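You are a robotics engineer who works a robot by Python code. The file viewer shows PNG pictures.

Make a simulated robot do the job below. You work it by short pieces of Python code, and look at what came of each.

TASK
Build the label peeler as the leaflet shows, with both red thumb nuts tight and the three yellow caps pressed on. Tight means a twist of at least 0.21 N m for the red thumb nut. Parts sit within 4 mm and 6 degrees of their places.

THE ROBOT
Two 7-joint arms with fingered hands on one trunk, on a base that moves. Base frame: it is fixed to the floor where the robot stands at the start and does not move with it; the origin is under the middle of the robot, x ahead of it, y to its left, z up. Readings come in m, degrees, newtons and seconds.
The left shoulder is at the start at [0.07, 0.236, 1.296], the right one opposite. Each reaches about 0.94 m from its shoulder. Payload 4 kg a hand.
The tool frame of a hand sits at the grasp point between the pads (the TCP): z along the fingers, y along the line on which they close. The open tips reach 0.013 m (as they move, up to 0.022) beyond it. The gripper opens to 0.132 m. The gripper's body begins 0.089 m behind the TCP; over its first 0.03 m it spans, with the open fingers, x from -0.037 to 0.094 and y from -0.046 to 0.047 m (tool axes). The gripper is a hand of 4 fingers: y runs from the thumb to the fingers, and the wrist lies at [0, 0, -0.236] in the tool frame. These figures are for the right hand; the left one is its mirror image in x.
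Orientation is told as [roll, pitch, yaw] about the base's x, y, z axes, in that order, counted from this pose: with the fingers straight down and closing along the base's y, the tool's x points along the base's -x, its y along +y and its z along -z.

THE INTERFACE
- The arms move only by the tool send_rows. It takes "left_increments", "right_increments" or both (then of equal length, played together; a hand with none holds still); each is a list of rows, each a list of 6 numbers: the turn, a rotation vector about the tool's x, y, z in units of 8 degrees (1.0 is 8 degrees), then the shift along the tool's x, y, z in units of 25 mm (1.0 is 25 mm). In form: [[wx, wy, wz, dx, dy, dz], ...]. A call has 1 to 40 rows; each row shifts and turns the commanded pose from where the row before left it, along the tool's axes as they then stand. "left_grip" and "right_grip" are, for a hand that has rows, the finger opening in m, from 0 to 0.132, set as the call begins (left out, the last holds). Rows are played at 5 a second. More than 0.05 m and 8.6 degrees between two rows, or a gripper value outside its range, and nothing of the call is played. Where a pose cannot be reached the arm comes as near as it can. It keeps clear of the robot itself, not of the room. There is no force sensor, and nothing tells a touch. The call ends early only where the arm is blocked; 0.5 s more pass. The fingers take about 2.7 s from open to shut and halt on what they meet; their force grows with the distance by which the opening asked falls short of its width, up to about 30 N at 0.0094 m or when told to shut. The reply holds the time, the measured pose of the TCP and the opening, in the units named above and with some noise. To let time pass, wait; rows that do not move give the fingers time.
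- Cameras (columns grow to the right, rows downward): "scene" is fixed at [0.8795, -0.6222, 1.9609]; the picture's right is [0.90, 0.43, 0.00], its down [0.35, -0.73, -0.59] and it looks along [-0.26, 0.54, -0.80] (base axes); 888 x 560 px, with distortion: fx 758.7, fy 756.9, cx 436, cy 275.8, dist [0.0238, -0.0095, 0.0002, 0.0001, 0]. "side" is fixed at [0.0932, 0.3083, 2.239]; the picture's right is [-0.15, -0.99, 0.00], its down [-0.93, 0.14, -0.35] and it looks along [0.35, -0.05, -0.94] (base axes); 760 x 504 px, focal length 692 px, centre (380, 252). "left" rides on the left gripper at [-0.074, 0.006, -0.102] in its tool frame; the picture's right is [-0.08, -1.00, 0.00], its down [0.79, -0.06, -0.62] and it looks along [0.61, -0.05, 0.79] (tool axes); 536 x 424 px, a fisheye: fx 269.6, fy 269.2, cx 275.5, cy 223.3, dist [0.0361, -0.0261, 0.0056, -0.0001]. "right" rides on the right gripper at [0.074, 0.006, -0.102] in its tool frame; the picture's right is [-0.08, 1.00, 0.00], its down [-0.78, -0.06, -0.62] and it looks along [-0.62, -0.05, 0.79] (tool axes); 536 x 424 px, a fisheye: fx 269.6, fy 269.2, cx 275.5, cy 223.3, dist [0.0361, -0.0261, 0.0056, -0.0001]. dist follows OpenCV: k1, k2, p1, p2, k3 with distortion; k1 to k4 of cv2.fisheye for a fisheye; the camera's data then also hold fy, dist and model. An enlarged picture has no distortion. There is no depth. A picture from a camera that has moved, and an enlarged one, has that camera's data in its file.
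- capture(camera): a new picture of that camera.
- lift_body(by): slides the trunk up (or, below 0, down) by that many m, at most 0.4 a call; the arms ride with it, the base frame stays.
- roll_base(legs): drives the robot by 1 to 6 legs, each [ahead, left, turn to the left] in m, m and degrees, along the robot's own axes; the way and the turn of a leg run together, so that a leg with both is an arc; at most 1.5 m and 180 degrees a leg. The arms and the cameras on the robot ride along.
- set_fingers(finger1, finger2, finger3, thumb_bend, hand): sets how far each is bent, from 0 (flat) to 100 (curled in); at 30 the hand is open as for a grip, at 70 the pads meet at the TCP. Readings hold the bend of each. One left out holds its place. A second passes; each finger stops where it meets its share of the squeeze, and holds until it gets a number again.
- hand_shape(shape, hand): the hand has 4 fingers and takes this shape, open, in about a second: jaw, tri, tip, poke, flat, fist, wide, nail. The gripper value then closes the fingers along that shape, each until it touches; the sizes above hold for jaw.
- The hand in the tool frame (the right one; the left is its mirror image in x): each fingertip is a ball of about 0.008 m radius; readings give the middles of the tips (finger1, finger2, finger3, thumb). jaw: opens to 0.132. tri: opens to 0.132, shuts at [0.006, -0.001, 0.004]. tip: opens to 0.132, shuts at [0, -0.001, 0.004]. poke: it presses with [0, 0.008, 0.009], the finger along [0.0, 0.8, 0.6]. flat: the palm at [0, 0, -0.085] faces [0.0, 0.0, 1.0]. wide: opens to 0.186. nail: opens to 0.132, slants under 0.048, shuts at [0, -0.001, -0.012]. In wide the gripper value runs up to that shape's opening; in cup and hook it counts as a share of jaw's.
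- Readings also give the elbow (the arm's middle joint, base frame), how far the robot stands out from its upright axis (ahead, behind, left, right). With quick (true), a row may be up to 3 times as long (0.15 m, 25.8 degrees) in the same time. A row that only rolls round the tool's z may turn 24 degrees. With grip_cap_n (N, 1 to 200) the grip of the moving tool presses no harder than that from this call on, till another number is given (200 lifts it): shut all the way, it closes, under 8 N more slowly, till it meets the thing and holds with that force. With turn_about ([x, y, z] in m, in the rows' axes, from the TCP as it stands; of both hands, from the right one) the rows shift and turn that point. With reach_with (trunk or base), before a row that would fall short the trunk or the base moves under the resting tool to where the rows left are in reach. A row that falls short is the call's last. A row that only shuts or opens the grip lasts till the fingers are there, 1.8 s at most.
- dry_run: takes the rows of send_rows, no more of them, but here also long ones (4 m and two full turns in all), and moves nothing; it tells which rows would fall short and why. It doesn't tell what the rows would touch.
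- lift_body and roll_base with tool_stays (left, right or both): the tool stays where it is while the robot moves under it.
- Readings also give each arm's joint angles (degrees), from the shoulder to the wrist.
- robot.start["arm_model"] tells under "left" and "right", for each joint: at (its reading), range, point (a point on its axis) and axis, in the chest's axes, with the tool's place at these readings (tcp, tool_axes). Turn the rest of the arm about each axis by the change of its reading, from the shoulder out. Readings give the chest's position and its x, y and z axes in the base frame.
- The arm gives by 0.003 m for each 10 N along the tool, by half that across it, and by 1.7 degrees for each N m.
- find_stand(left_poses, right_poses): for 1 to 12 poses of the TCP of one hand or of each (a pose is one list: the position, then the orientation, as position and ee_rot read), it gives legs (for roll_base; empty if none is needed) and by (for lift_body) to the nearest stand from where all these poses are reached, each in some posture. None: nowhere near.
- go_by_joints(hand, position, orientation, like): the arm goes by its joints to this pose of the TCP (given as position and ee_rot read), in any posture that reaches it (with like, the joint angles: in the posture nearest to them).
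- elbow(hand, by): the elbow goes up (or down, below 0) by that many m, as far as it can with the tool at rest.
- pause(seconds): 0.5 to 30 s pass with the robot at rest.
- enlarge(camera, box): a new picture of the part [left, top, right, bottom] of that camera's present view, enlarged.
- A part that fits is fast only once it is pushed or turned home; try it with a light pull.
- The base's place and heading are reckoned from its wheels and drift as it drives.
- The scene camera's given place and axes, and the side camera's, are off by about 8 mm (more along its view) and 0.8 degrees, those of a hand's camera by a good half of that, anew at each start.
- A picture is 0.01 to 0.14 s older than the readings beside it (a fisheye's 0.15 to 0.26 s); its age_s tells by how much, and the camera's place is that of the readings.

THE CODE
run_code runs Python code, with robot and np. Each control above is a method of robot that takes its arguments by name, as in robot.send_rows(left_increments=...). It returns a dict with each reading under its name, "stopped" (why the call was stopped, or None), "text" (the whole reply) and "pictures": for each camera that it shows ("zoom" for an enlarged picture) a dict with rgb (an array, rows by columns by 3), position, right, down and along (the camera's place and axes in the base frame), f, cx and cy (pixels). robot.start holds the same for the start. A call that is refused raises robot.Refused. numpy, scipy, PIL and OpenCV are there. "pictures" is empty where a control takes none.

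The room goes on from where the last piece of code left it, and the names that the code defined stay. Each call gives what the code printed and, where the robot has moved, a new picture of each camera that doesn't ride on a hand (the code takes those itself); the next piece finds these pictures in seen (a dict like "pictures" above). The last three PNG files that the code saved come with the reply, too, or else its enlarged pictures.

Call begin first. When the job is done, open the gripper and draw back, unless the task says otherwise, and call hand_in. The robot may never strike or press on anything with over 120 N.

Request:
begin()

```text
The code runs in /workdir/runs/start0.
t: 0.0
left_position: [0.6123, 0.2408, 1.1508]
left_ee_rot: [0.0, 0.2, 0.1]
left_finger_gap: 0.1317
left_shape: jaw
left_bend: [30.0, 30.0, 30.0, 30.0]
left_fingertips: [[-0.0229, 0.0735, 0.0046], [-0.0002, 0.0738, 0.0048], [0.0233, 0.0736, 0.0048], [0.0004, -0.0757, 0.0036]]
left_joint angles: [125.8, 26.0, -124.4, 76.8, -81.5, 34.5, -136.4]
left_elbow: [0.343, 0.3642, 1.4731]
right_position: [0.4387, -0.208, 1.08]
right_ee_rot: [0.0, 0.2, 0.1]
right_finger_gap: 0.1319
right_shape: jaw
right_bend: [30.0, 30.0, 30.0, 30.0]
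right_fingertips: [[0.023, 0.0733, 0.0048], [0.0, 0.0747, 0.0048], [-0.0228, 0.0743, 0.0054], [0.0003, -0.0745, 0.0034]]
right_joint angles: [118.0, 46.0, -105.0, 124.3, -83.7, 18.7, 76.8]
right_elbow: [0.3072, -0.4637, 1.4121]
trunk travel left (down, up): [-0.775, 0.165]
robot x, y, heading: [-0.0007, -0.0031, -0.1]
stands out: [0.714, 0.288, 0.449, 0.538]
chest position: [0.0064, -0.0007, 1.2951]
chest axes: [[1.0, 0.0, -0.0038], [0.0, 1.0, 0.0002], [0.0038, -0.0002, 1.0]]
at 0 s; pictures: scene, side
```

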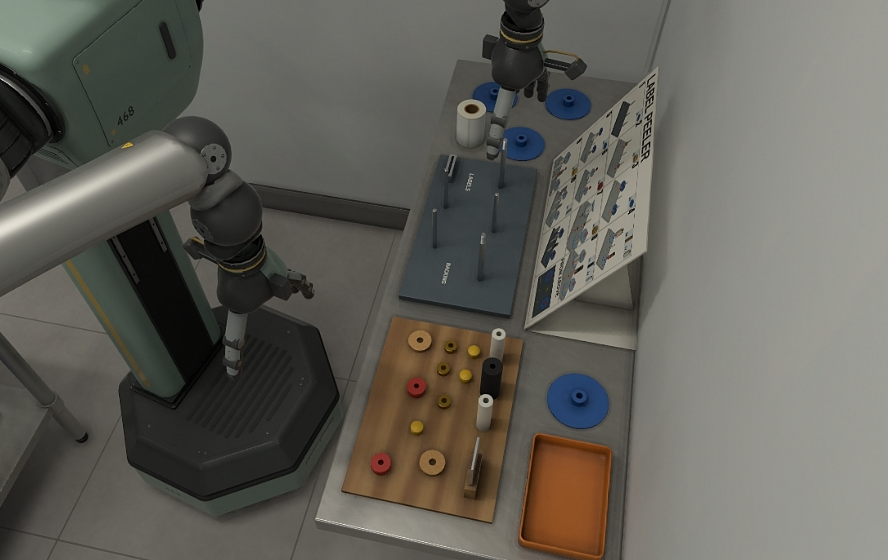

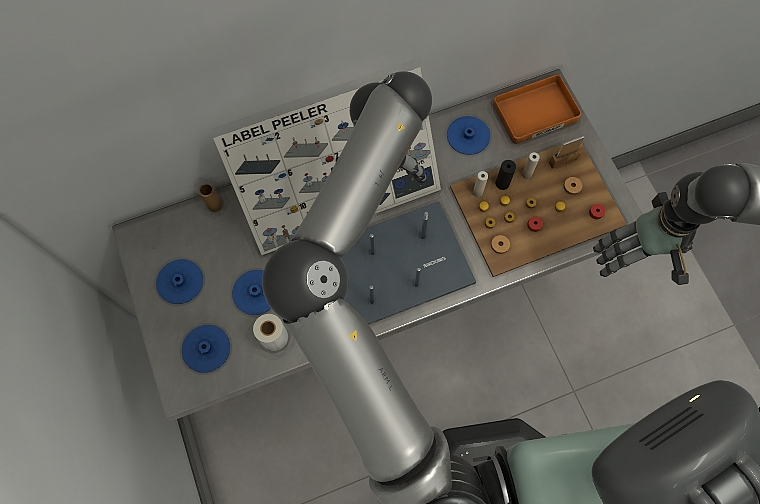

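```python
import json, cv2
from PIL import Image
print(robot.start.keys())
for k,v in robot.start.items():
    if k not in('pictures','text'): print(k, v)
for c,p in robot.start['pictures'].items():
    print(c,{k:v for k,v in p.items() if k!='rgb'})
for c in ['left','right']:
    r=robot.capture(camera=c)
    p=r['pictures'][c]
    print(c,{k:v for k,v in p.items() if k!='rgb'})
    Image.fromarray(p['rgb']).save(c+'.png')
```

```text
dict_keys(['stopped', 'text', 't', 'left_position', 'left_ee_rot', 'left_finger_gap', 'left_shape', 'left_bend', 'left_fingertips', 'left_joint angles', 'left_elbow', 'right_position', 'right_ee_rot', 'right_finger_gap', 'right_shape', 'right_bend', 'right_fingertips', 'right_joint angles', 'right_elbow', 'trunk travel left (down, up)', 'robot x, y, heading', 'stands out', 'chest position', 'chest axes', 'pictures', 'arm_model'])
stopped None
t 0.0
left_position [0.6123, 0.2408, 1.1508]
left_ee_rot [0.0, 0.2, 0.1]
left_finger_gap 0.1317
left_shape jaw
left_bend [30.0, 30.0, 30.0, 30.0]
left_fingertips [[-0.0229, 0.0735, 0.0046], [-0.0002, 0.0738, 0.0048], [0.0233, 0.0736, 0.0048], [0.0004, -0.0757, 0.0036]]
left_joint angles [125.8, 26.0, -124.4, 76.8, -81.5, 34.5, -136.4]
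left_elbow [0.343, 0.3642, 1.4731]
right_position [0.4387, -0.208, 1.08]
right_ee_rot [0.0, 0.2, 0.1]
right_finger_gap 0.1319
right_shape jaw
right_bend [30.0, 30.0, 30.0, 30.0]
right_fingertips [[0.023, 0.0733, 0.0048], [0.0, 0.0747, 0.0048], [-0.0228, 0.0743, 0.0054], [0.0003, -0.0745, 0.0034]]
right_joint angles [118.0, 46.0, -105.0, 124.3, -83.7, 18.7, 76.8]
right_elbow [0.3072, -0.4637, 1.4121]
trunk travel left (down, up) [-0.775, 0.165]
robot x, y, heading [-0.0007, -0.0031, -0.1]
stands out [0.714, 0.288, 0.449, 0.538]
chest position [0.0064, -0.0007, 1.2951]
chest axes [[1.0, 0.0, -0.0038], [0.0, 1.0, 0.0002], [0.0038, -0.0002, 1.0]]
arm_model {'left': {'at': [125.81, 25.98, -124.42, 76.77, -81.48, 34.55, -136.36], 'range': [[-66.0, 170.0], [-23.0, 147.0], [-147.0, 147.0], [2.0, 144.0], [-84.0, 84.0], [-115.0, 115.0], [-172.0, 172.0]], 'point': [[0.0651, 0.1625, 0.0005], [0.0651, 0.2357, 0.0005], [0.1409, 0.2814, 0.0556], [0.3373, 0.3646, 0.1764], [0.572, 0.2092, 0.1615], [0.6031, 0.2414, 0.0971], [0.6034, 0.2414, 0.0421]], 'axis': [[0.0, -1.0, 0.0002], [-0.5881, 0.0001, 0.8088], [-0.7271, -0.4381, -0.5286], [0.2849, 0.508, -0.8129], [-0.5648, -0.5962, -0.5706], [-0.7238, 0.69, -0.0046], [-0.0063, 0.0001, 1.0]], 'slides': [False, False, False, False, False, False, False], 'tcp': [0.6046, 0.2413, -0.1392], 'tool_axes': [[-1.0, 0.0, -0.0063], [0.0, 1.0, -0.0001], [0.0063, -0.0001, -1.0]]}, 'right': {'at': [117.95, 45.97, -104.99, 124.25, -83.71, 18.74, 76.8], 'range': [[-66.0, 170.0], [-23.0, 147.0], [-147.0, 147.0], [2.0, 144.0], [-84.0, 84.0], [-115.0, 115.0], [-172.0, 172.0]], 'point': [[0.0651, -0.162, 0.0006], [0.0651, -0.2353, 0.0006], [0.129, -0.3102, 0.0348], [0.301, -0.4639, 0.1177], [0.4033, -0.2019, 0.0993], [0.4283, -0.2077, 0.0252], [0.4287, -0.2077,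 -0.0298]], 'axis': [[0.0, -1.0, 0.0002], [0.4721, -0.0001, -0.8816], [0.6127, -0.7189, 0.3282], [-0.2921, 0.1799, 0.9393], [0.9198, -0.2163, 0.3274], [0.2285, 0.9735, 0.0013], [0.0066, -0.0002, -1.0]], 'slides': [False, False, False, False, False, False, False], 'tcp': [0.4299, -0.2077, -0.2112], 'tool_axes': [[-1.0, 0.0003, -0.0066], [0.0003, 1.0, -0.0002], [0.0066, -0.0002, -1.0]]}}
scene {'position': array([ 0.8795, -0.6222,  1.9609]), 'right': array([0.9026, 0.4305, 0.    ]), 'down': array([ 0.3462, -0.7258, -0.5944]), 'along': array([-0.2559,  0.5365, -0.8042]), 'f': 758.7, 'cx': 436.0, 'cy': 275.8, 'fy': 756.9, 'dist': array([ 0.0238, -0.0095,  0.0002,  0.0001,  0.    ]), 'model': 'radial', 'age_s': 0.04}
right {'position': array([ 0.3636, -0.2031,  1.1822]), 'right': array([ 0.0782,  0.997 , -0.0012]), 'down': array([ 0.7856, -0.0609,  0.6157]), 'along': array([ 0.6137, -0.0491, -0.7879]), 'f': 269.6, 'cx': 275.5, 'cy': 223.3, 'fy': 269.2, 'dist': array([ 0.0361, -0.0261,  0.0056, -0.0001]), 'model': 'fisheye', 'age_s': 0.226}
left {'position': array([0.6867, 0.2451, 1.2541]), 'right': array([ 7.69e-02, -9.97e-01,  3.00e-04]), 'down': array([-0.784 , -0.0602,  0.6178]), 'along': array([-0.616 , -0.0477, -0.7863]), 'f': 269.6, 'cx': 275.5, 'cy': 223.3, 'fy': 269.2, 'dist': array([ 0.0361, -0.0261,  0.0056, -0.0001]), 'model': 'fisheye', 'age_s': 0.182}
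side {'position': array([0.0932, 0.3083, 2.239 ]), 'right': array([-0.1493, -0.9888,  0.    ]), 'down': array([-0.9263,  0.1399, -0.3499]), 'along': array([ 0.346 , -0.0522, -0.9368]), 'f': 692.4, 'cx': 380.0, 'cy': 252.0, 'age_s': 0.056}
left {'position': array([0.6867, 0.2451, 1.2541]), 'right': array([ 7.69e-02, -9.97e-01,  3.00e-04]), 'down': array([-0.784 , -0.0602,  0.6178]), 'along': array([-0.616 , -0.0477, -0.7863]), 'f': 269.6, 'cx': 275.5, 'cy': 223.3, 'fy': 269.2, 'dist': array([ 0.0361, -0.0261,  0.0056, -0.0001]), 'model': 'fisheye', 'age_s': 0.182}
right {'position': array([ 0.3636, -0.2031,  1.1822]), 'right': array([ 0.0782,  0.997 , -0.0012]), 'down': array([ 0.7856, -0.0609,  0.6157]), 'along': array([ 0.6137, -0.0491, -0.7879]), 'f': 269.6, 'cx': 275.5, 'cy': 223.3, 'fy': 269.2, 'dist': array([ 0.0361, -0.0261,  0.0056, -0.0001]), 'model': 'fisheye', 'age_s': 0.226}
at 0 s; pictures: left.png, right.png
```

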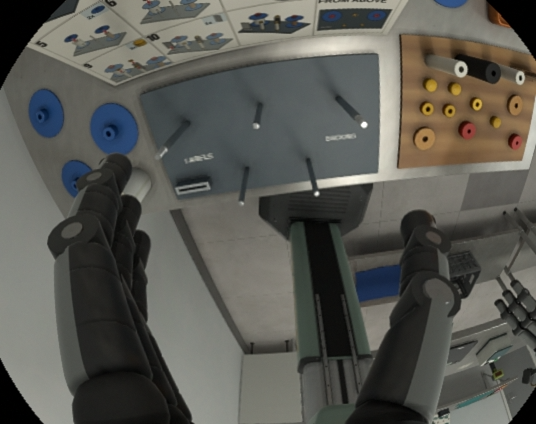

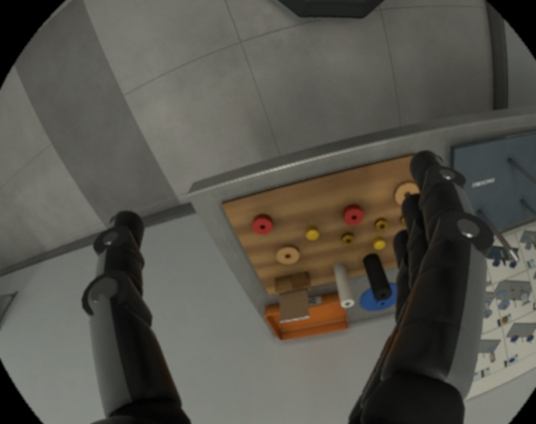

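```python
r=robot.enlarge(camera='scene',box=[500,60,680,340]); z=r['pictures']['zoom']; print(z['rgb'].shape,{k:v for k,v in z.items() if k!='rgb'})
Image.fromarray(z['rgb']).save('a.png')
r=robot.enlarge(camera='scene',box=[335,310,535,530]); z=r['pictures']['zoom']; print(z['rgb'].shape)
Image.fromarray(z['rgb']).save('b.png')
r=robot.enlarge(camera='side',box=[200,60,450,260]); z=r['pictures']['zoom']; print(z['rgb'].shape)
Image.fromarray(z['rgb']).save('c.png')
```

```text
(562, 888, 3) {'position': array([ 0.8795, -0.6222,  1.9609]), 'right': array([0.9026, 0.4305, 0.    ]), 'down': array([ 0.3462, -0.7258, -0.5944]), 'along': array([-0.2559,  0.5365, -0.8042]), 'f': 1522.4, 'cx': 135.7, 'cy': 433.1, 'age_s': 0.04}
(562, 888, 3)
(504, 760, 3)
at 0 s; pictures: a.png, b.png, c.png
```

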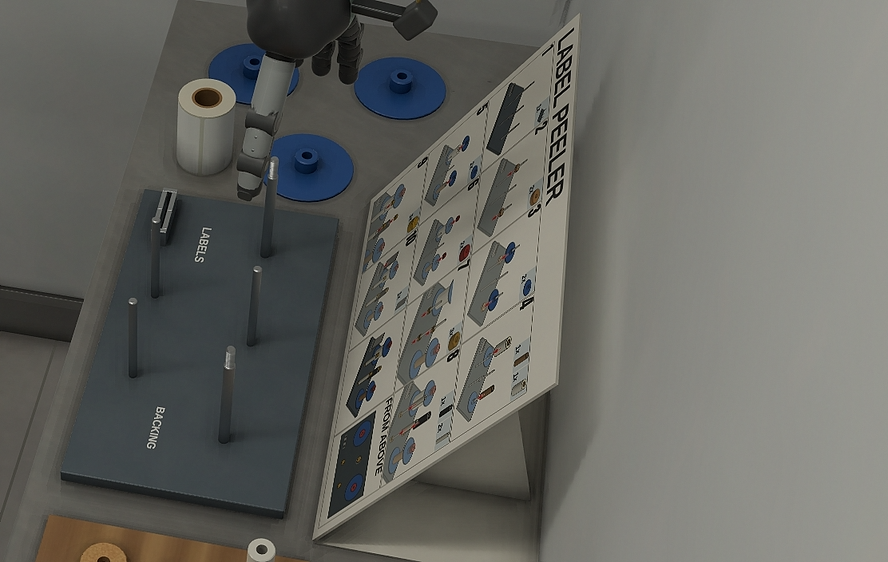

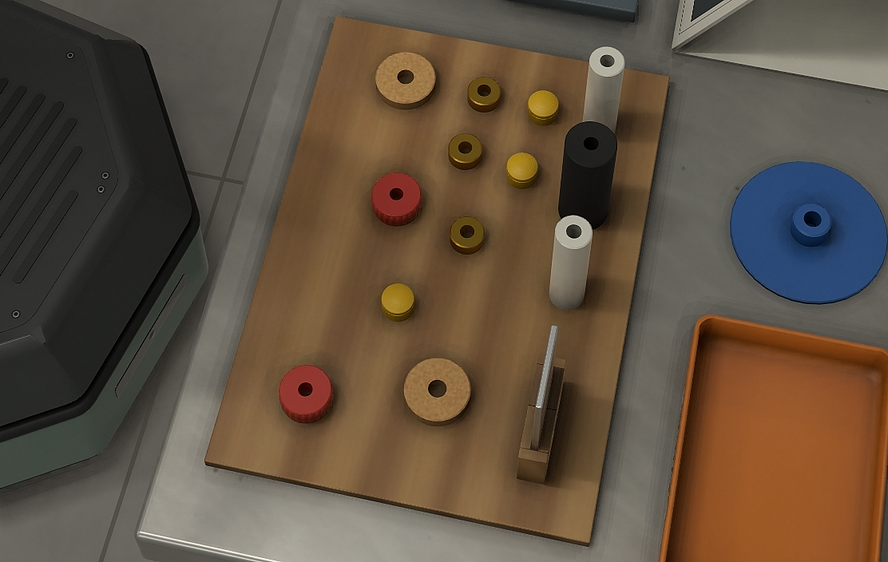

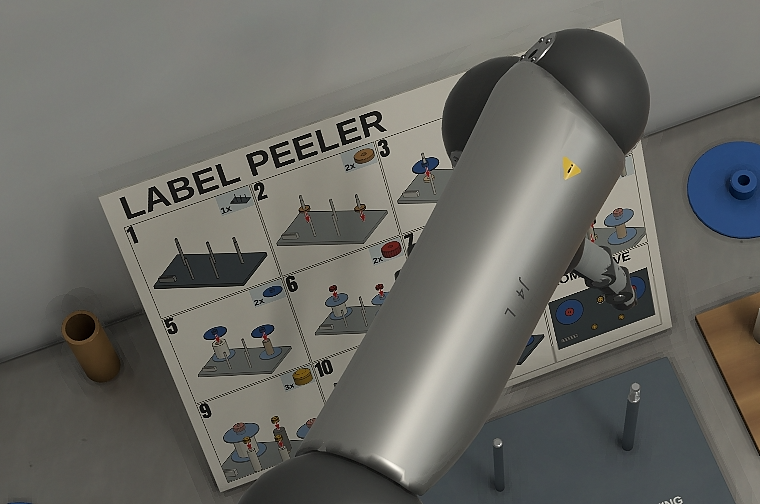

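```python
from scipy.spatial.transform import Rotation as Rot
from scipy.optimize import least_squares
np.set_printoptions(precision=4,suppress=True,linewidth=160)
R0=np.diag([-1.,1,-1])
def rpy2R(e): return Rot.from_euler('xyz',e,degrees=True).as_matrix()@R0
def R2rpy(R): return Rot.from_matrix(R@R0.T).as_euler('xyz',degrees=True)
def camM(p): return np.stack([p['right'],p['down'],p['along']],1)
def ray(p,uv):
    uv=np.array(uv,float).reshape(-1,1,2)
    K=np.array([[p['f'],0,p['cx']],[0,p.get('fy',p['f']),p['cy']],[0,0,1]])
    m=p.get('model')
    if m=='fisheye': n=cv2.fisheye.undistortPoints(uv,K,np.array(p['dist']).reshape(4,1))
    elif m=='radial': n=cv2.undistortPoints(uv,K,np.array(p['dist']))
    else: n=cv2.undistortPoints(uv,K,np.zeros(5))
    n=n.reshape(-1,2); d=np.c_[n,np.ones(len(n))]@camM(p).T
    d/=np.linalg.norm(d,axis=1)[:,None]
    return d if len(d)>1 else d[0]
def proj(p,X):
    X=np.array(X,float).reshape(-1,3); c=(X-p['position'])@camM(p)
    m=p.get('model'); x=c[:,0]/c[:,2]; y=c[:,1]/c[:,2]
    if m=='fisheye':
        r=np.hypot(c[:,0],c[:,1]); th=np.arctan2(r,c[:,2]); k=p['dist']
        td=th*(1+k[0]*th**2+k[1]*th**4+k[2]*th**6+k[3]*th**8)
        x=c[:,0]/np.maximum(r,1e-9)*td; y=c[:,1]/np.maximum(r,1e-9)*td
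    elif m=='radial':
        k=p['dist']; r2=x*x+y*y; s=1+k[0]*r2+k[1]*r2*r2+k[4]*r2**3
        x,y=x*s+2*k[2]*x*y+k[3]*(r2+2*x*x), y*s+k[2]*(r2+2*y*y)+2*k[3]*x*y
    o=np.c_[p['f']*x+p['cx'],p.get('fy',p['f'])*y+p['cy']]
    return o if len(o)>1 else o[0]
def onz(p,uv,z):
    d=ray(p,uv); t=(z-p['position'][2])/d[...,2]
    return p['position']+d*np.asarray(t)[...,None]
def tri(obs):
    A=np.zeros((3,3));b=np.zeros(3)
    for p,uv in obs:
        d=ray(p,uv);M=np.eye(3)-np.outer(d,d);A+=M;b+=M@p['position']
    X=np.linalg.solve(A,b)
    return X,[np.round(np.linalg.norm(np.cross(X-p['position'],ray(p,uv))),4) for p,uv in obs]
S=robot.start['pictures']
sc,sd=S['scene'],S['side']
for n,a,b in [('board FR',(342,491),(627,221)),('board FL',(392,316),(493,276)),('board BL',(523,339),(451,185)),('rednut',(381,462),(598,211)),('pin top',(483,235),(427,214)),('roll',(472,108),(268,328)),('table corner',(316,521),(653,230))]:
    print(n,tri([(sc,a),(sd,b)]))
```

```text
board FR (array([ 0.5837, -0.3069,  0.872 ]), [np.float64(0.0074), np.float64(0.0074)])
board FL (array([0.5057, 0.0019, 0.8673]), [np.float64(0.0075), np.float64(0.0075)])
board BL (array([0.7255, 0.0523, 0.8708]), [np.float64(0.0052), np.float64(0.0052)])
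rednut (array([ 0.6144, -0.2466,  0.8795]), [np.float64(0.005), np.float64(0.005)])
pin top (array([0.611 , 0.1333, 0.9982]), [np.float64(0.0059), np.float64(0.0059)])
roll (array([0.4449, 0.4683, 0.9437]), [np.float64(0.0058), np.float64(0.0058)])
table corner (array([ 0.564 , -0.3607,  0.8562]), [np.float64(0.0028), np.float64(0.0028)])
at 0 s; pictures: none, as the robot has not moved
```

```python
ST={}
def upd(r):
    for k,v in r.items():
        if k not in('pictures','text'): ST[k]=v
    return r
upd(robot.start)
def pose(h): return np.array(ST[h+'_position'],float), rpy2R(ST[h+'_ee_rot'])
def mkrows(p0,Ra,p1,Rb,step=0.03,astep=7.0,n=None):
    rv=Rot.from_matrix(Ra.T@Rb).as_rotvec(); ang=np.degrees(np.linalg.norm(rv))
    if n is None: n=max(1,int(np.ceil(max(np.linalg.norm(p1-p0)/step,ang/astep))))
    rows=[];R=Ra.copy();dR=Rot.from_rotvec(rv/n).as_matrix()
    for i in range(n):
        d=R.T@((p1-p0)/n)
        rows.append([float(x) for x in list(np.degrees(rv/n)/8)+list(d/0.025)]); R=R@dR
    return rows
def st(h): print(h,'t',ST['t'],'pos',ST[h+'_position'],'rot',ST[h+'_ee_rot'],'gap',ST[h+'_finger_gap'],'j',ST[h+'_joint angles'],'stopped',ST['stopped'])
p0,Ra=pose('left')
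rows=mkrows(p0,Ra,np.array([0.30,0.50,1.15]),rpy2R([0,0,0]))
r=robot.dry_run(left_increments=rows); print(r['text'])
```

```text
left hand would fall short: row 9, 10, 11, 12, 13, 14 (row 9: joint 3, 5 at its end (1 is at the shoulder); short by 0.019 m and 0.0 degrees; another posture of the arm reaches the last pose; with reach_with the robot looks for a place from which the rows are in reach)
left fingertips at the last pose, as now bent (base frame): [[0.323, 0.575, 1.146], [0.3, 0.575, 1.145], [0.277, 0.575, 1.145], [0.3, 0.425, 1.146]]
at 0 s; pictures: scene, side
```

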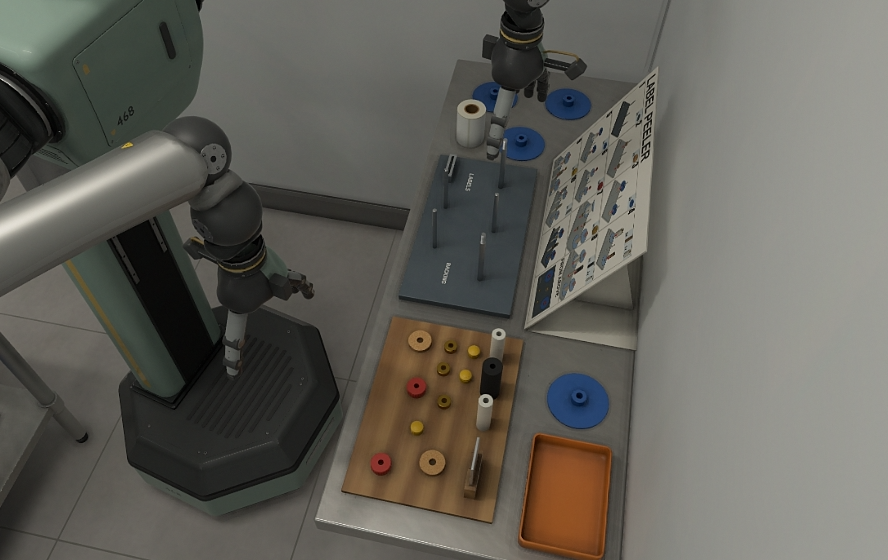

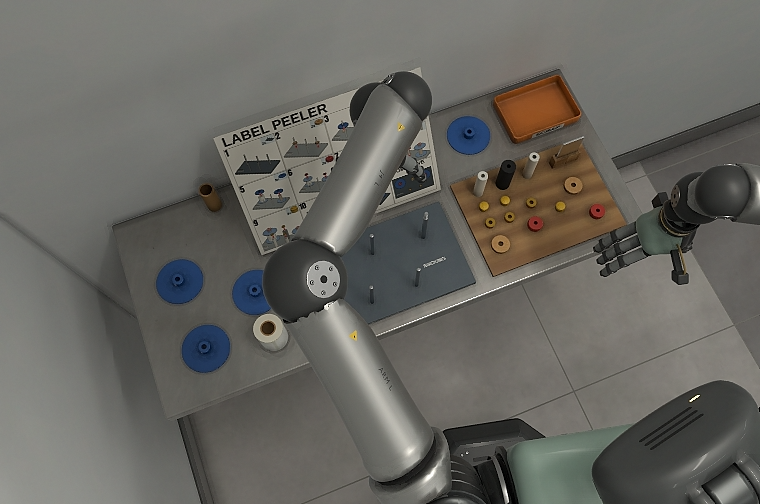

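```python
AM=robot.start['arm_model']
def chest(): return np.array(ST['chest position']),np.array(ST['chest axes']).T
def fk(h,q,ch=None,full=False):
    m=AM[h];R=np.eye(3);t=np.zeros(3);pts=[];axs=[]
    for i in range(7):
        a=np.array(m['axis'][i]);a=a/np.linalg.norm(a);p=np.array(m['point'][i])
        pts.append(R@p+t);axs.append(R@a)
        Ri=Rot.from_rotvec(a*np.radians(q[i]-m['at'][i])).as_matrix()
        t=R@(p-Ri@p)+t;R=R@Ri
    P=R@np.array(m['tcp'])+t;Rt=R@np.array(m['tool_axes']).T
    c,C=chest() if ch is None else ch
    if full: return C@P+c,C@Rt,np.array(pts)@C.T+c,np.array(axs)@C.T
    return C@P+c,C@Rt
for h in['left','right']:
    P,R=fk(h,ST[h+'_joint angles']);print(P,R2rpy(R),ST[h+'_position'])
def ik(h,P,R,q0,ch=None,w=0.002,center=0.0):
    rg=np.array(AM[h]['range']);q0=np.clip(np.array(q0,float),rg[:,0]+.5,rg[:,1]-.5);mid=rg.mean(1);half=(rg[:,1]-rg[:,0])/2
    def f(q):
        p,r=fk(h,q,ch)
        return np.r_[(p-P)*100,Rot.from_matrix(r.T@R).as_rotvec()*20,(q-q0)*w*0.1,center*((q-mid)/half)**4]
    s=least_squares(f,q0,bounds=(rg[:,0],rg[:,1]),max_nfev=60)
    e=s.fun; return s.x,np.linalg.norm(e[:3])/100,np.degrees(np.linalg.norm(e[3:6])/20),np.min(np.minimum(s.x-rg[:,0],rg[:,1]-s.x))
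for n,uv in [('BL',(112,227)),('FL',(167,418)),('BR',(563,68)),('FR',(653,230)),('blue1',(180,282)),('blue2',(205,348)),('blue3',(255,292)),('blue4',(468,134)),('core',(214,205)),('roll',(275,337)),('leaf bl',(263,255)),('leaf br',(441,191))]:
    print(n,onz(sd,uv,0.86))
print('leaf top',tri([(sc,(657,68)),(sd,(214,137))]),tri([(sc,(646,250)),(sd,(420,68))]))
```

```text
[0.6104 0.2408 1.1535] [ 0.0355 -0.1493 -0.0474] [0.6123, 0.2408, 1.1508]
[ 0.4356 -0.2085  1.0824] [-0.0064 -0.2353  0.0033] [0.4387, -0.208, 1.08]
BL [0.7456 0.794  0.86  ]
FL [0.3227 0.6941 0.86  ]
BR [ 0.9964 -0.2649  0.86  ]
FR [ 0.5648 -0.3569  0.86  ]
blue1 [0.5987 0.6552 0.86  ]
blue2 [0.4505 0.6122 0.86  ]
blue3 [0.5535 0.502  0.86  ]
blue4 [ 0.8555 -0.0088  0.86  ]
core [0.7648 0.5732 0.86  ]
roll [0.452  0.4701 0.86  ]
leaf bl [0.6329 0.478  0.86  ]
leaf br [0.724  0.0775 0.86  ]
leaf top (array([0.7677, 0.5102, 1.1217]), [np.float64(0.0064), np.float64(0.0064)]) (array([0.8631, 0.112 , 1.1191]), [np.float64(0.0044), np.float64(0.0044)])
at 0 s; pictures: none, as the robot has not moved
```

```python
p0,Ra=pose('left')
for P,e in [([0.45,0.55,1.12],[0,0,0]),([0.45,0.55,1.12],[0,0,45]),([0.45,0.55,1.12],[0,0,-45]),([0.40,0.55,1.10],[0,0,-60]),([0.35,0.55,1.08],[0,0,0]),([0.35,0.55,1.08],[0,-20,0])]:
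    rows=mkrows(p0,Ra,np.array(P),rpy2R(e))
    r=robot.dry_run(left_increments=rows); print(P,e,r['text'][:200])
```

```text
[0.45, 0.55, 1.12] [0, 0, 0] left hand would fall short: row 10, 11, 12 (row 10: joint 3, 5 at its end (1 is at the shoulder); short by 0.021 m and 0.0 degrees; another posture of the arm reaches the last pose; with reach_with th
[0.45, 0.55, 1.12] [0, 0, 45] left hand would fall short: row 10, 11, 12 (row 10: joint 3, 5 at its end (1 is at the shoulder); short by 0.02 m and 2.0 degrees; another posture of the arm reaches the last pose; with reach_with the
[0.45, 0.55, 1.12] [0, 0, -45] left hand would fall short: row 8, 9, 10, 11, 12 (row 8: joint 3, 7 at its end (1 is at the shoulder); short by 0.029 m and 4.0 degrees; another posture of the arm reaches the last pose; with reach_wi
[0.4, 0.55, 1.1] [0, 0, -60] left hand would fall short: row 7, 8, 9, 10, 11, 12, 13 (row 7: joint 3, 7 at its end (1 is at the shoulder); short by 0.007 m and 1.0 degrees; another posture of the arm reaches the last pose; with r
[0.35, 0.55, 1.08] [0, 0, 0] left hand would fall short: row 10, 11, 12, 13, 14 (row 10: joint 3, 5 at its end (1 is at the shoulder); short by 0.03 m and 0.0 degrees; another posture of the arm reaches the last pose; with reach_
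[0.35, 0.55, 1.08] [0, -20, 0] left hand would fall short: row 9, 10, 11, 12, 13, 14 (row 9: joint 3, 5 at its end (1 is at the shoulder); short by 0.006 m and 0.0 degrees; another posture of the arm reaches the last pose; with rea
at 0 s; pictures: scene, side
```

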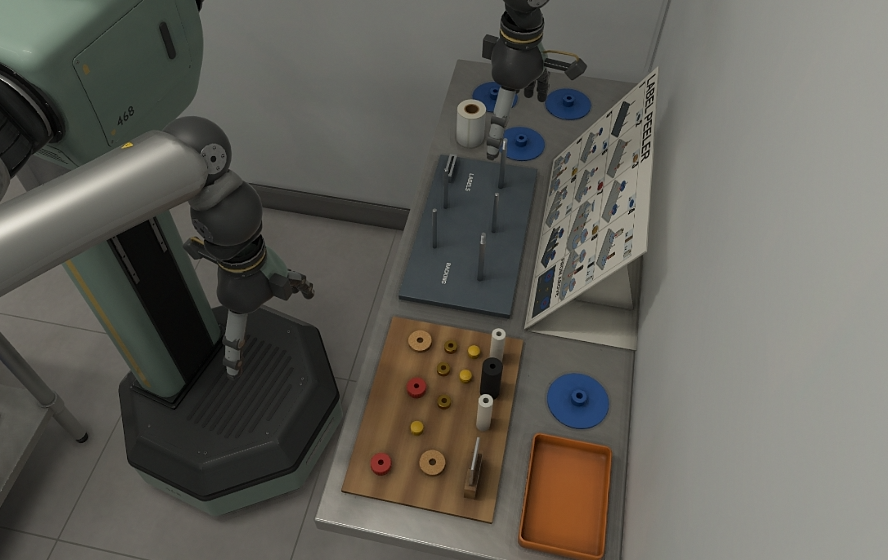

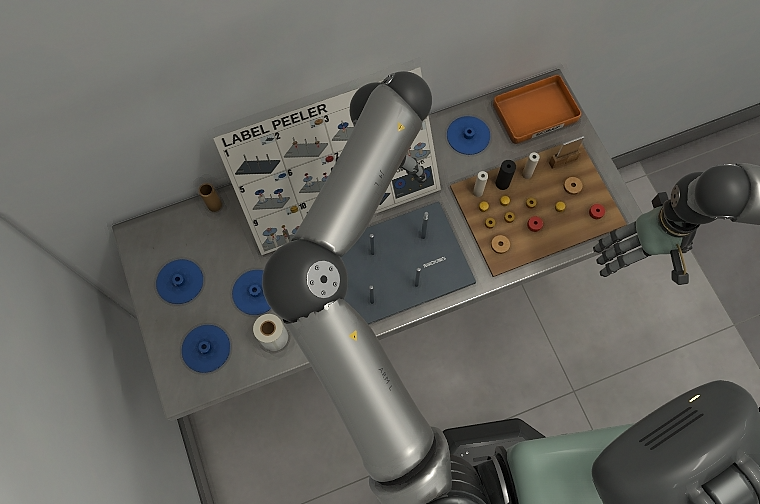

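```python
rng=np.random.default_rng(0)
def iks(h,P,R,n=12,ch=None):
    rg=np.array(AM[h]['range']);out=[]
    for i in range(n):
        q0=rg[:,0]+(rg[:,1]-rg[:,0])*(0.15+0.7*rng.random(7))
        q,ep,er,mg=ik(h,np.array(P),R,q0,ch,w=0,center=0.05)
        if ep<0.002 and er<1 and not any(np.abs(q-o[0]).max()<8 for o in out): out.append((q,mg,fk(h,q,ch,True)[2][3]))
    return sorted(out,key=lambda o:-o[1])
import time;t0=time.time()
for h,P,e in [('left',[0.45,0.55,1.1],[0,0,0]),('left',[0.55,0.3,0.95],[0,0,0]),('left',[0.55,0.3,0.95],[0,0,180]),('right',[0.6,-0.1,0.9],[0,0,0]),('right',[0.6,0.3,1.0],[0,0,0])]:
    print(h,P,e)
    for o in iks(h,P,rpy2R(e),8): print('  ',np.round(o[0]),round(o[1]),o[2])
print(time.time()-t0)
```

```text
left [0.45, 0.55, 1.1] [0, 0, 0]
   [ 129.    3.  114.   97.   58.   35. -102.] 26 [0.3476 0.2842 1.5027]
   [ -18.  133.   -6.   98.  -55.   36. -156.] 14 [0.1719 0.4917 1.5091]
left [0.55, 0.3, 0.95] [0, 0, 0]
   [ -62.  143.   38.   98.  -53.   18. -124.] 4 [0.3378 0.4285 1.4107]
   [118. -20. 141.  99.  47.  20. -75.] 3 [0.3778 0.136  1.4298]
left [0.55, 0.3, 0.95] [0, 0, 180]
   [ 107.   44. -123.   95.  -69.   10.   50.] 15 [0.3327 0.4574 1.3583]
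right [0.6, -0.1, 0.9] [0, 0, 0]
   [  94.   14. -114.   73.  -69.   10.   60.] 15 [ 0.415  -0.295   1.3072]
   [  31.   -5.  -18.   83.   12. -115.  -84.] 0 [ 0.2766 -0.1971  1.0161]
right [0.6, 0.3, 1.0] [0, 0, 0]
7.342764139175415
at 0 s; pictures: none, as the robot has not moved
```

```python
c,C=chest()
ch=(c+[0,0,0.15],C)
t0=time.time()
for h,P,e in [('left',[0.45,0.55,1.1],[0,0,0]),('left',[0.55,0.3,0.95],[0,0,0]),('left',[0.55,0.3,0.95],[0,0,180]),('right',[0.6,-0.1,0.9],[0,0,0]),('right',[0.6,0.3,1.0],[0,0,0]),('right',[0.6,0.1,1.0],[0,0,0]),('right',[0.85,0.0,0.9],[0,0,0])]:
    print(h,P,e)
    for o in iks(h,P,rpy2R(e),8,ch): print('  ',np.round(o[0]),round(o[1]),o[2])
print(time.time()-t0)
```

```text
left [0.45, 0.55, 1.1] [0, 0, 0]
   [ 109.    6.  118.   95.   59.   16. -100.] 25 [0.4009 0.2975 1.5416]
   [ -37.  127.   -4.   97.  -40.   23. -150.] 20 [0.2217 0.513  1.5929]
   [ 114.   77. -125.   91.  -78.    5. -167.] 5 [0.1733 0.5677 1.4703]
left [0.55, 0.3, 0.95] [0, 0, 0]
   [  70.   43.  -92.   79.  -72.  -11. -146.] 12 [0.3295 0.4506 1.3527]
   [  16.    5.    2.   89.   14. -106.   73.] 9 [0.1994 0.2636 1.1221]
   [  17.    6.   -1.   88.   22. -106.   67.] 9 [0.2014 0.2711 1.1237]
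   [  18.   -2.   18.   88.  -28. -106.  101.] 9 [0.2095 0.231  1.1251]
left [0.55, 0.3, 0.95] [0, 0, 180]
   [  81.   42. -110.   81.  -63.   -3.   40.] 21 [0.3447 0.445  1.3912]
   [ 69.  43. -89.  79. -74. -12.  33.] 10 [0.3274 0.4505 1.3468]
   [ 95. -19. 136.  85.  46.   8. 113.] 4 [0.4076 0.1422 1.4531]
right [0.6, -0.1, 0.9] [0, 0, 0]
   [  74.    9. -108.   52.  -64.   -0.   46.] 20 [ 0.4027 -0.2587  1.3385]
   [ 35.  -3.  -8.  54. -60. -87. -22.] 20 [ 0.2945 -0.2132  1.1783]
   [  70.    9. -100.   50.  -68.   -7.   41.] 16 [ 0.3973 -0.2617  1.3238]
   [ 60.   9. -72.  45. -76. -29.  27.] 8 [ 0.3778 -0.2619  1.2807]
right [0.6, 0.3, 1.0] [0, 0, 0]
right [0.6, 0.1, 1.0] [0, 0, 0]
   [ 64. -21. -31.  19. -70. -69.  10.] 2 [ 0.3694 -0.0984  1.3275]
   [  88.  -23. -135.   38.  -57.   32.   71.] 0 [ 0.3816 -0.0798  1.4129]
right [0.85, 0.0, 0.9] [0, 0, 0]
11.594322443008423
at 0 s; pictures: none, as the robot has not moved
```

```python
upd(robot.lift_body(by=0.14)); st('left'); st('right'); print(ST['chest position'],ST['trunk travel left (down, up)'])
p0,Ra=pose('left')
rows=mkrows(p0,Ra,np.array([0.38,0.50,1.12]),rpy2R([0,0,50]))
r=robot.dry_run(left_increments=rows); print(r['text'][:300])
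if 'fall short' not in r['text']:
    upd(robot.send_rows(left_increments=rows)); st('left')
```

```text
left t 2.3 pos [0.6135, 0.2398, 1.2902] rot [0.0, 0.2, 0.1] gap 0.1317 j [125.7, 26.0, -124.3, 76.7, -81.6, 34.5, -136.5] stopped None
right t 2.3 pos [0.4388, -0.2083, 1.2198] rot [0.0, 0.2, 0.1] gap 0.1319 j [117.7, 46.0, -104.8, 124.3, -83.8, 18.7, 76.8] stopped None
[0.0049, 0.0002, 1.4361] [-0.915, 0.025]
left hand would fall short: row 13 (row 13: joint 3, 5 at its end (1 is at the shoulder); short by 0.031 m and 4.0 degrees; another posture of the arm reaches the last pose; with reach_with the robot looks for a place from which the rows are in reach)
left fingertips at the last pose, as now bent (b
at 2 s; pictures: scene, side
```

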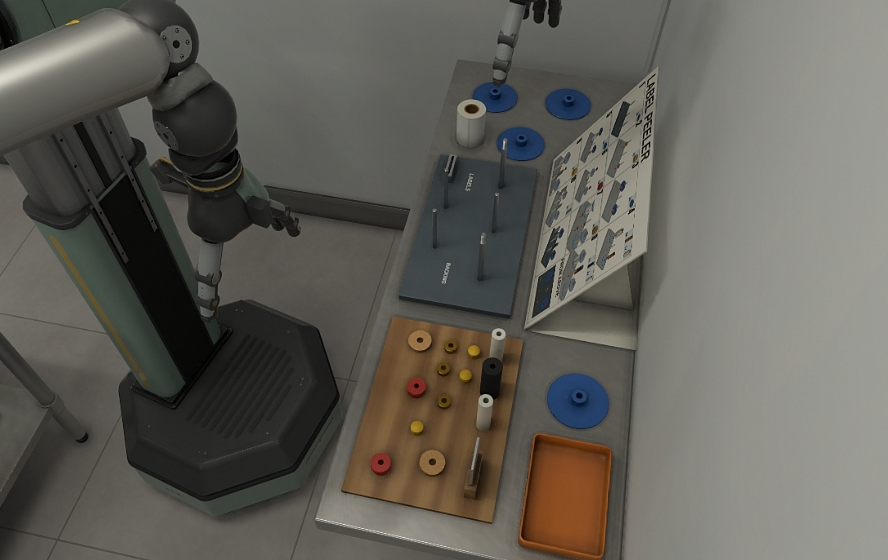

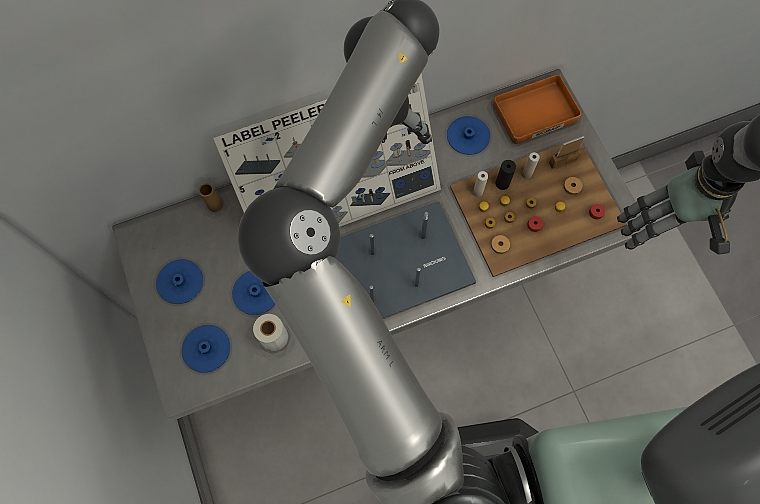

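```python
p0,Ra=pose('left')
rows=mkrows(p0,Ra,np.array([0.38,0.48,1.10]),rpy2R([0,-15,40]))
r=robot.dry_run(left_increments=rows); print(r['text'][:300])
if 'fall short' not in r['text']:
    upd(robot.send_rows(left_increments=rows)); st('left')
```

```text
every row is in reach
left fingertips at the last pose, as now bent (base frame): [[0.35, 0.554, 1.102], [0.333, 0.539, 1.096], [0.316, 0.525, 1.09], [0.429, 0.424, 1.097]]
left t 5.9 pos [0.3772, 0.482, 1.1004] rot [-0.1, -15.0, 39.5] gap 0.1317 j [132.0, 95.5, -136.3, 128.2, -84.2, -20.1, -107.2] stopped None
at 6 s; pictures: scene, side
```

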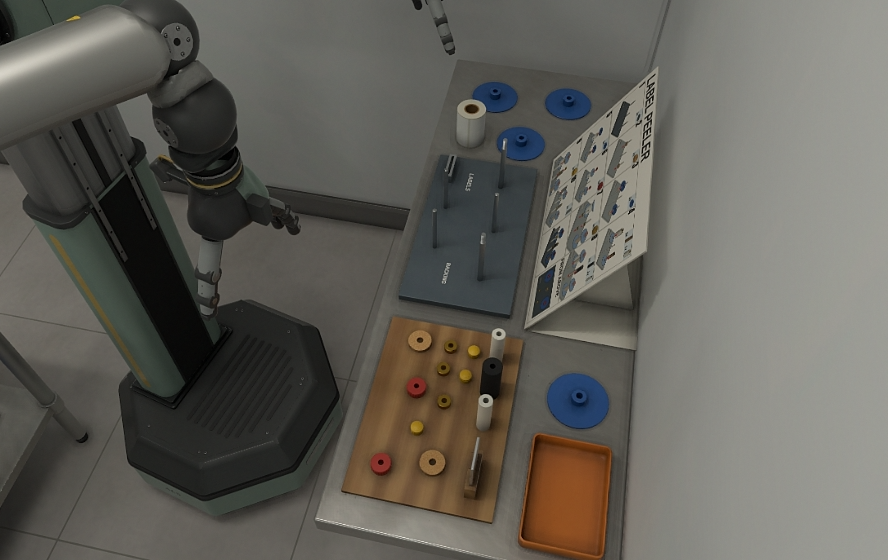

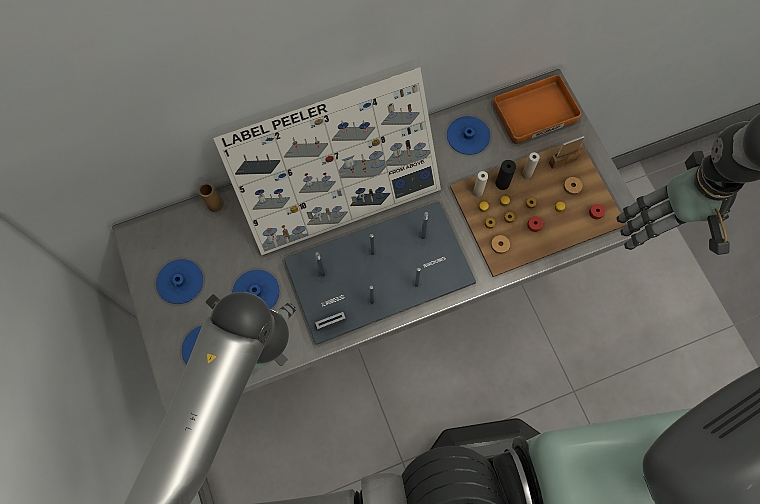

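```python
def zoom(cam,box,fn=None,up=1):
    z=robot.enlarge(camera=cam,box=[float(b) for b in box])['pictures']['zoom']
    if fn:
        im=Image.fromarray(z['rgb'])
        if up!=1: im=im.resize((int(im.width*up),int(im.height*up)),Image.LANCZOS)
        im.save(fn)
    return z
zoom('side',[215,115,341,199],'a.png',1.8)
zoom('side',[315,75,441,159],'b.png',1.8)
zoom('side',[235,170,361,254],'c.png',1.8);
```

```text
at 6 s; pictures: a.png, b.png, c.png
```

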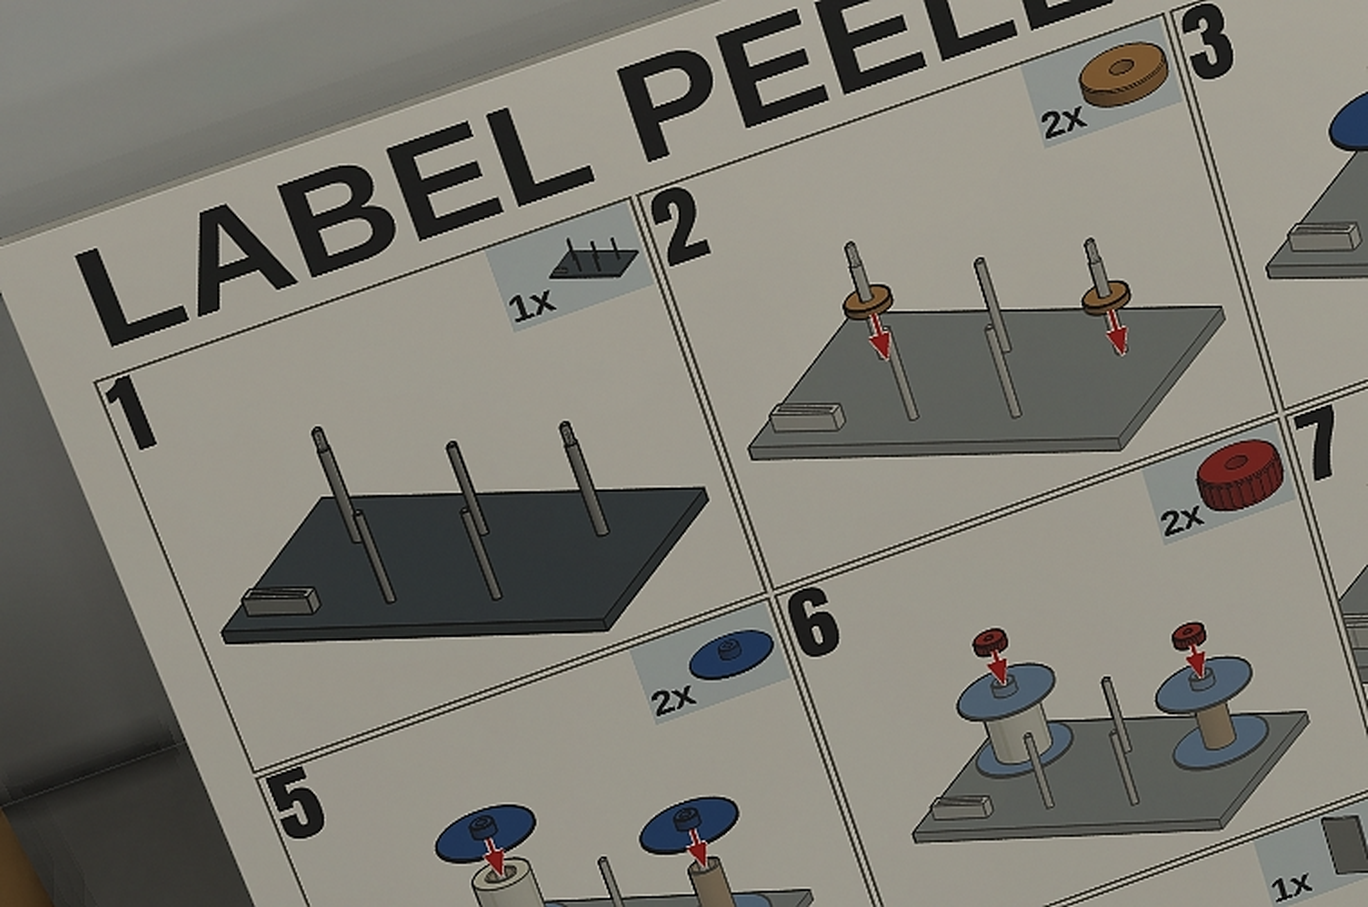

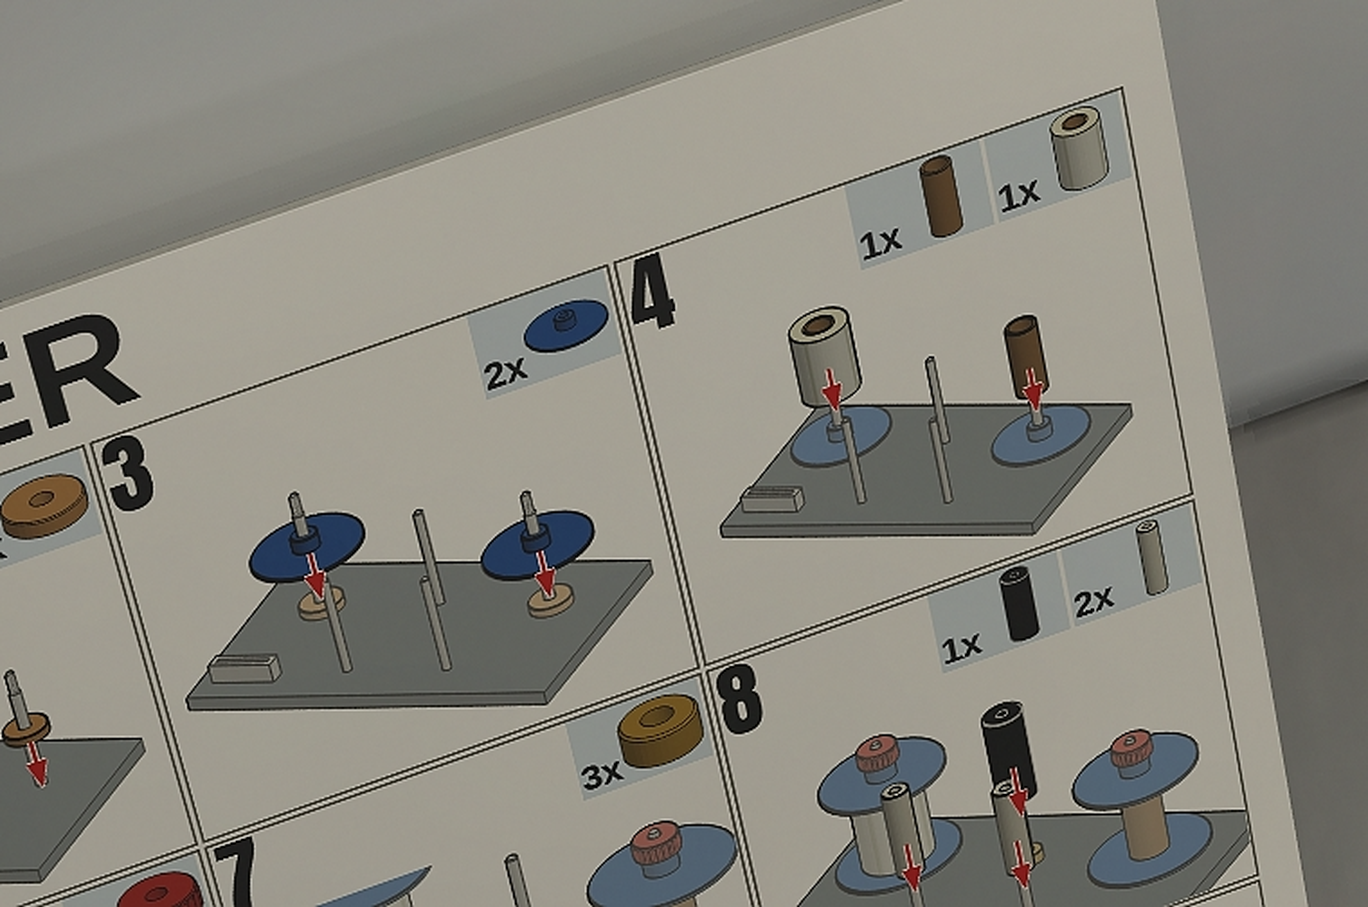

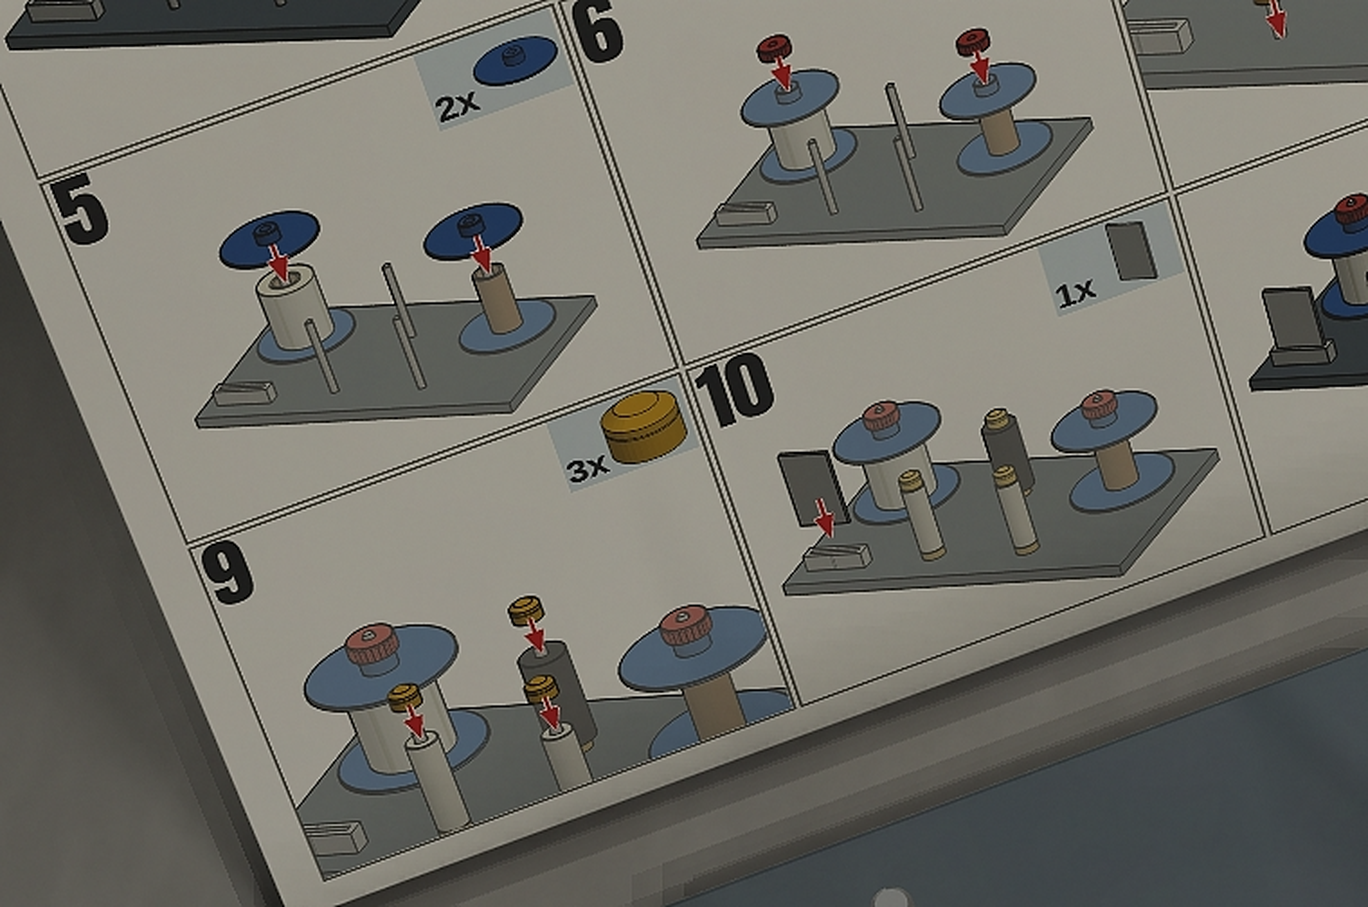

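```python
zoom('side',[325,130,451,214],'a.png',1.8)
zoom('side',[275,195,485,345],'b.png',1.8)
zoom('side',[440,120,640,280],'c.png',1.8);
```

```text
at 6 s; pictures: a.png, b.png, c.png
```

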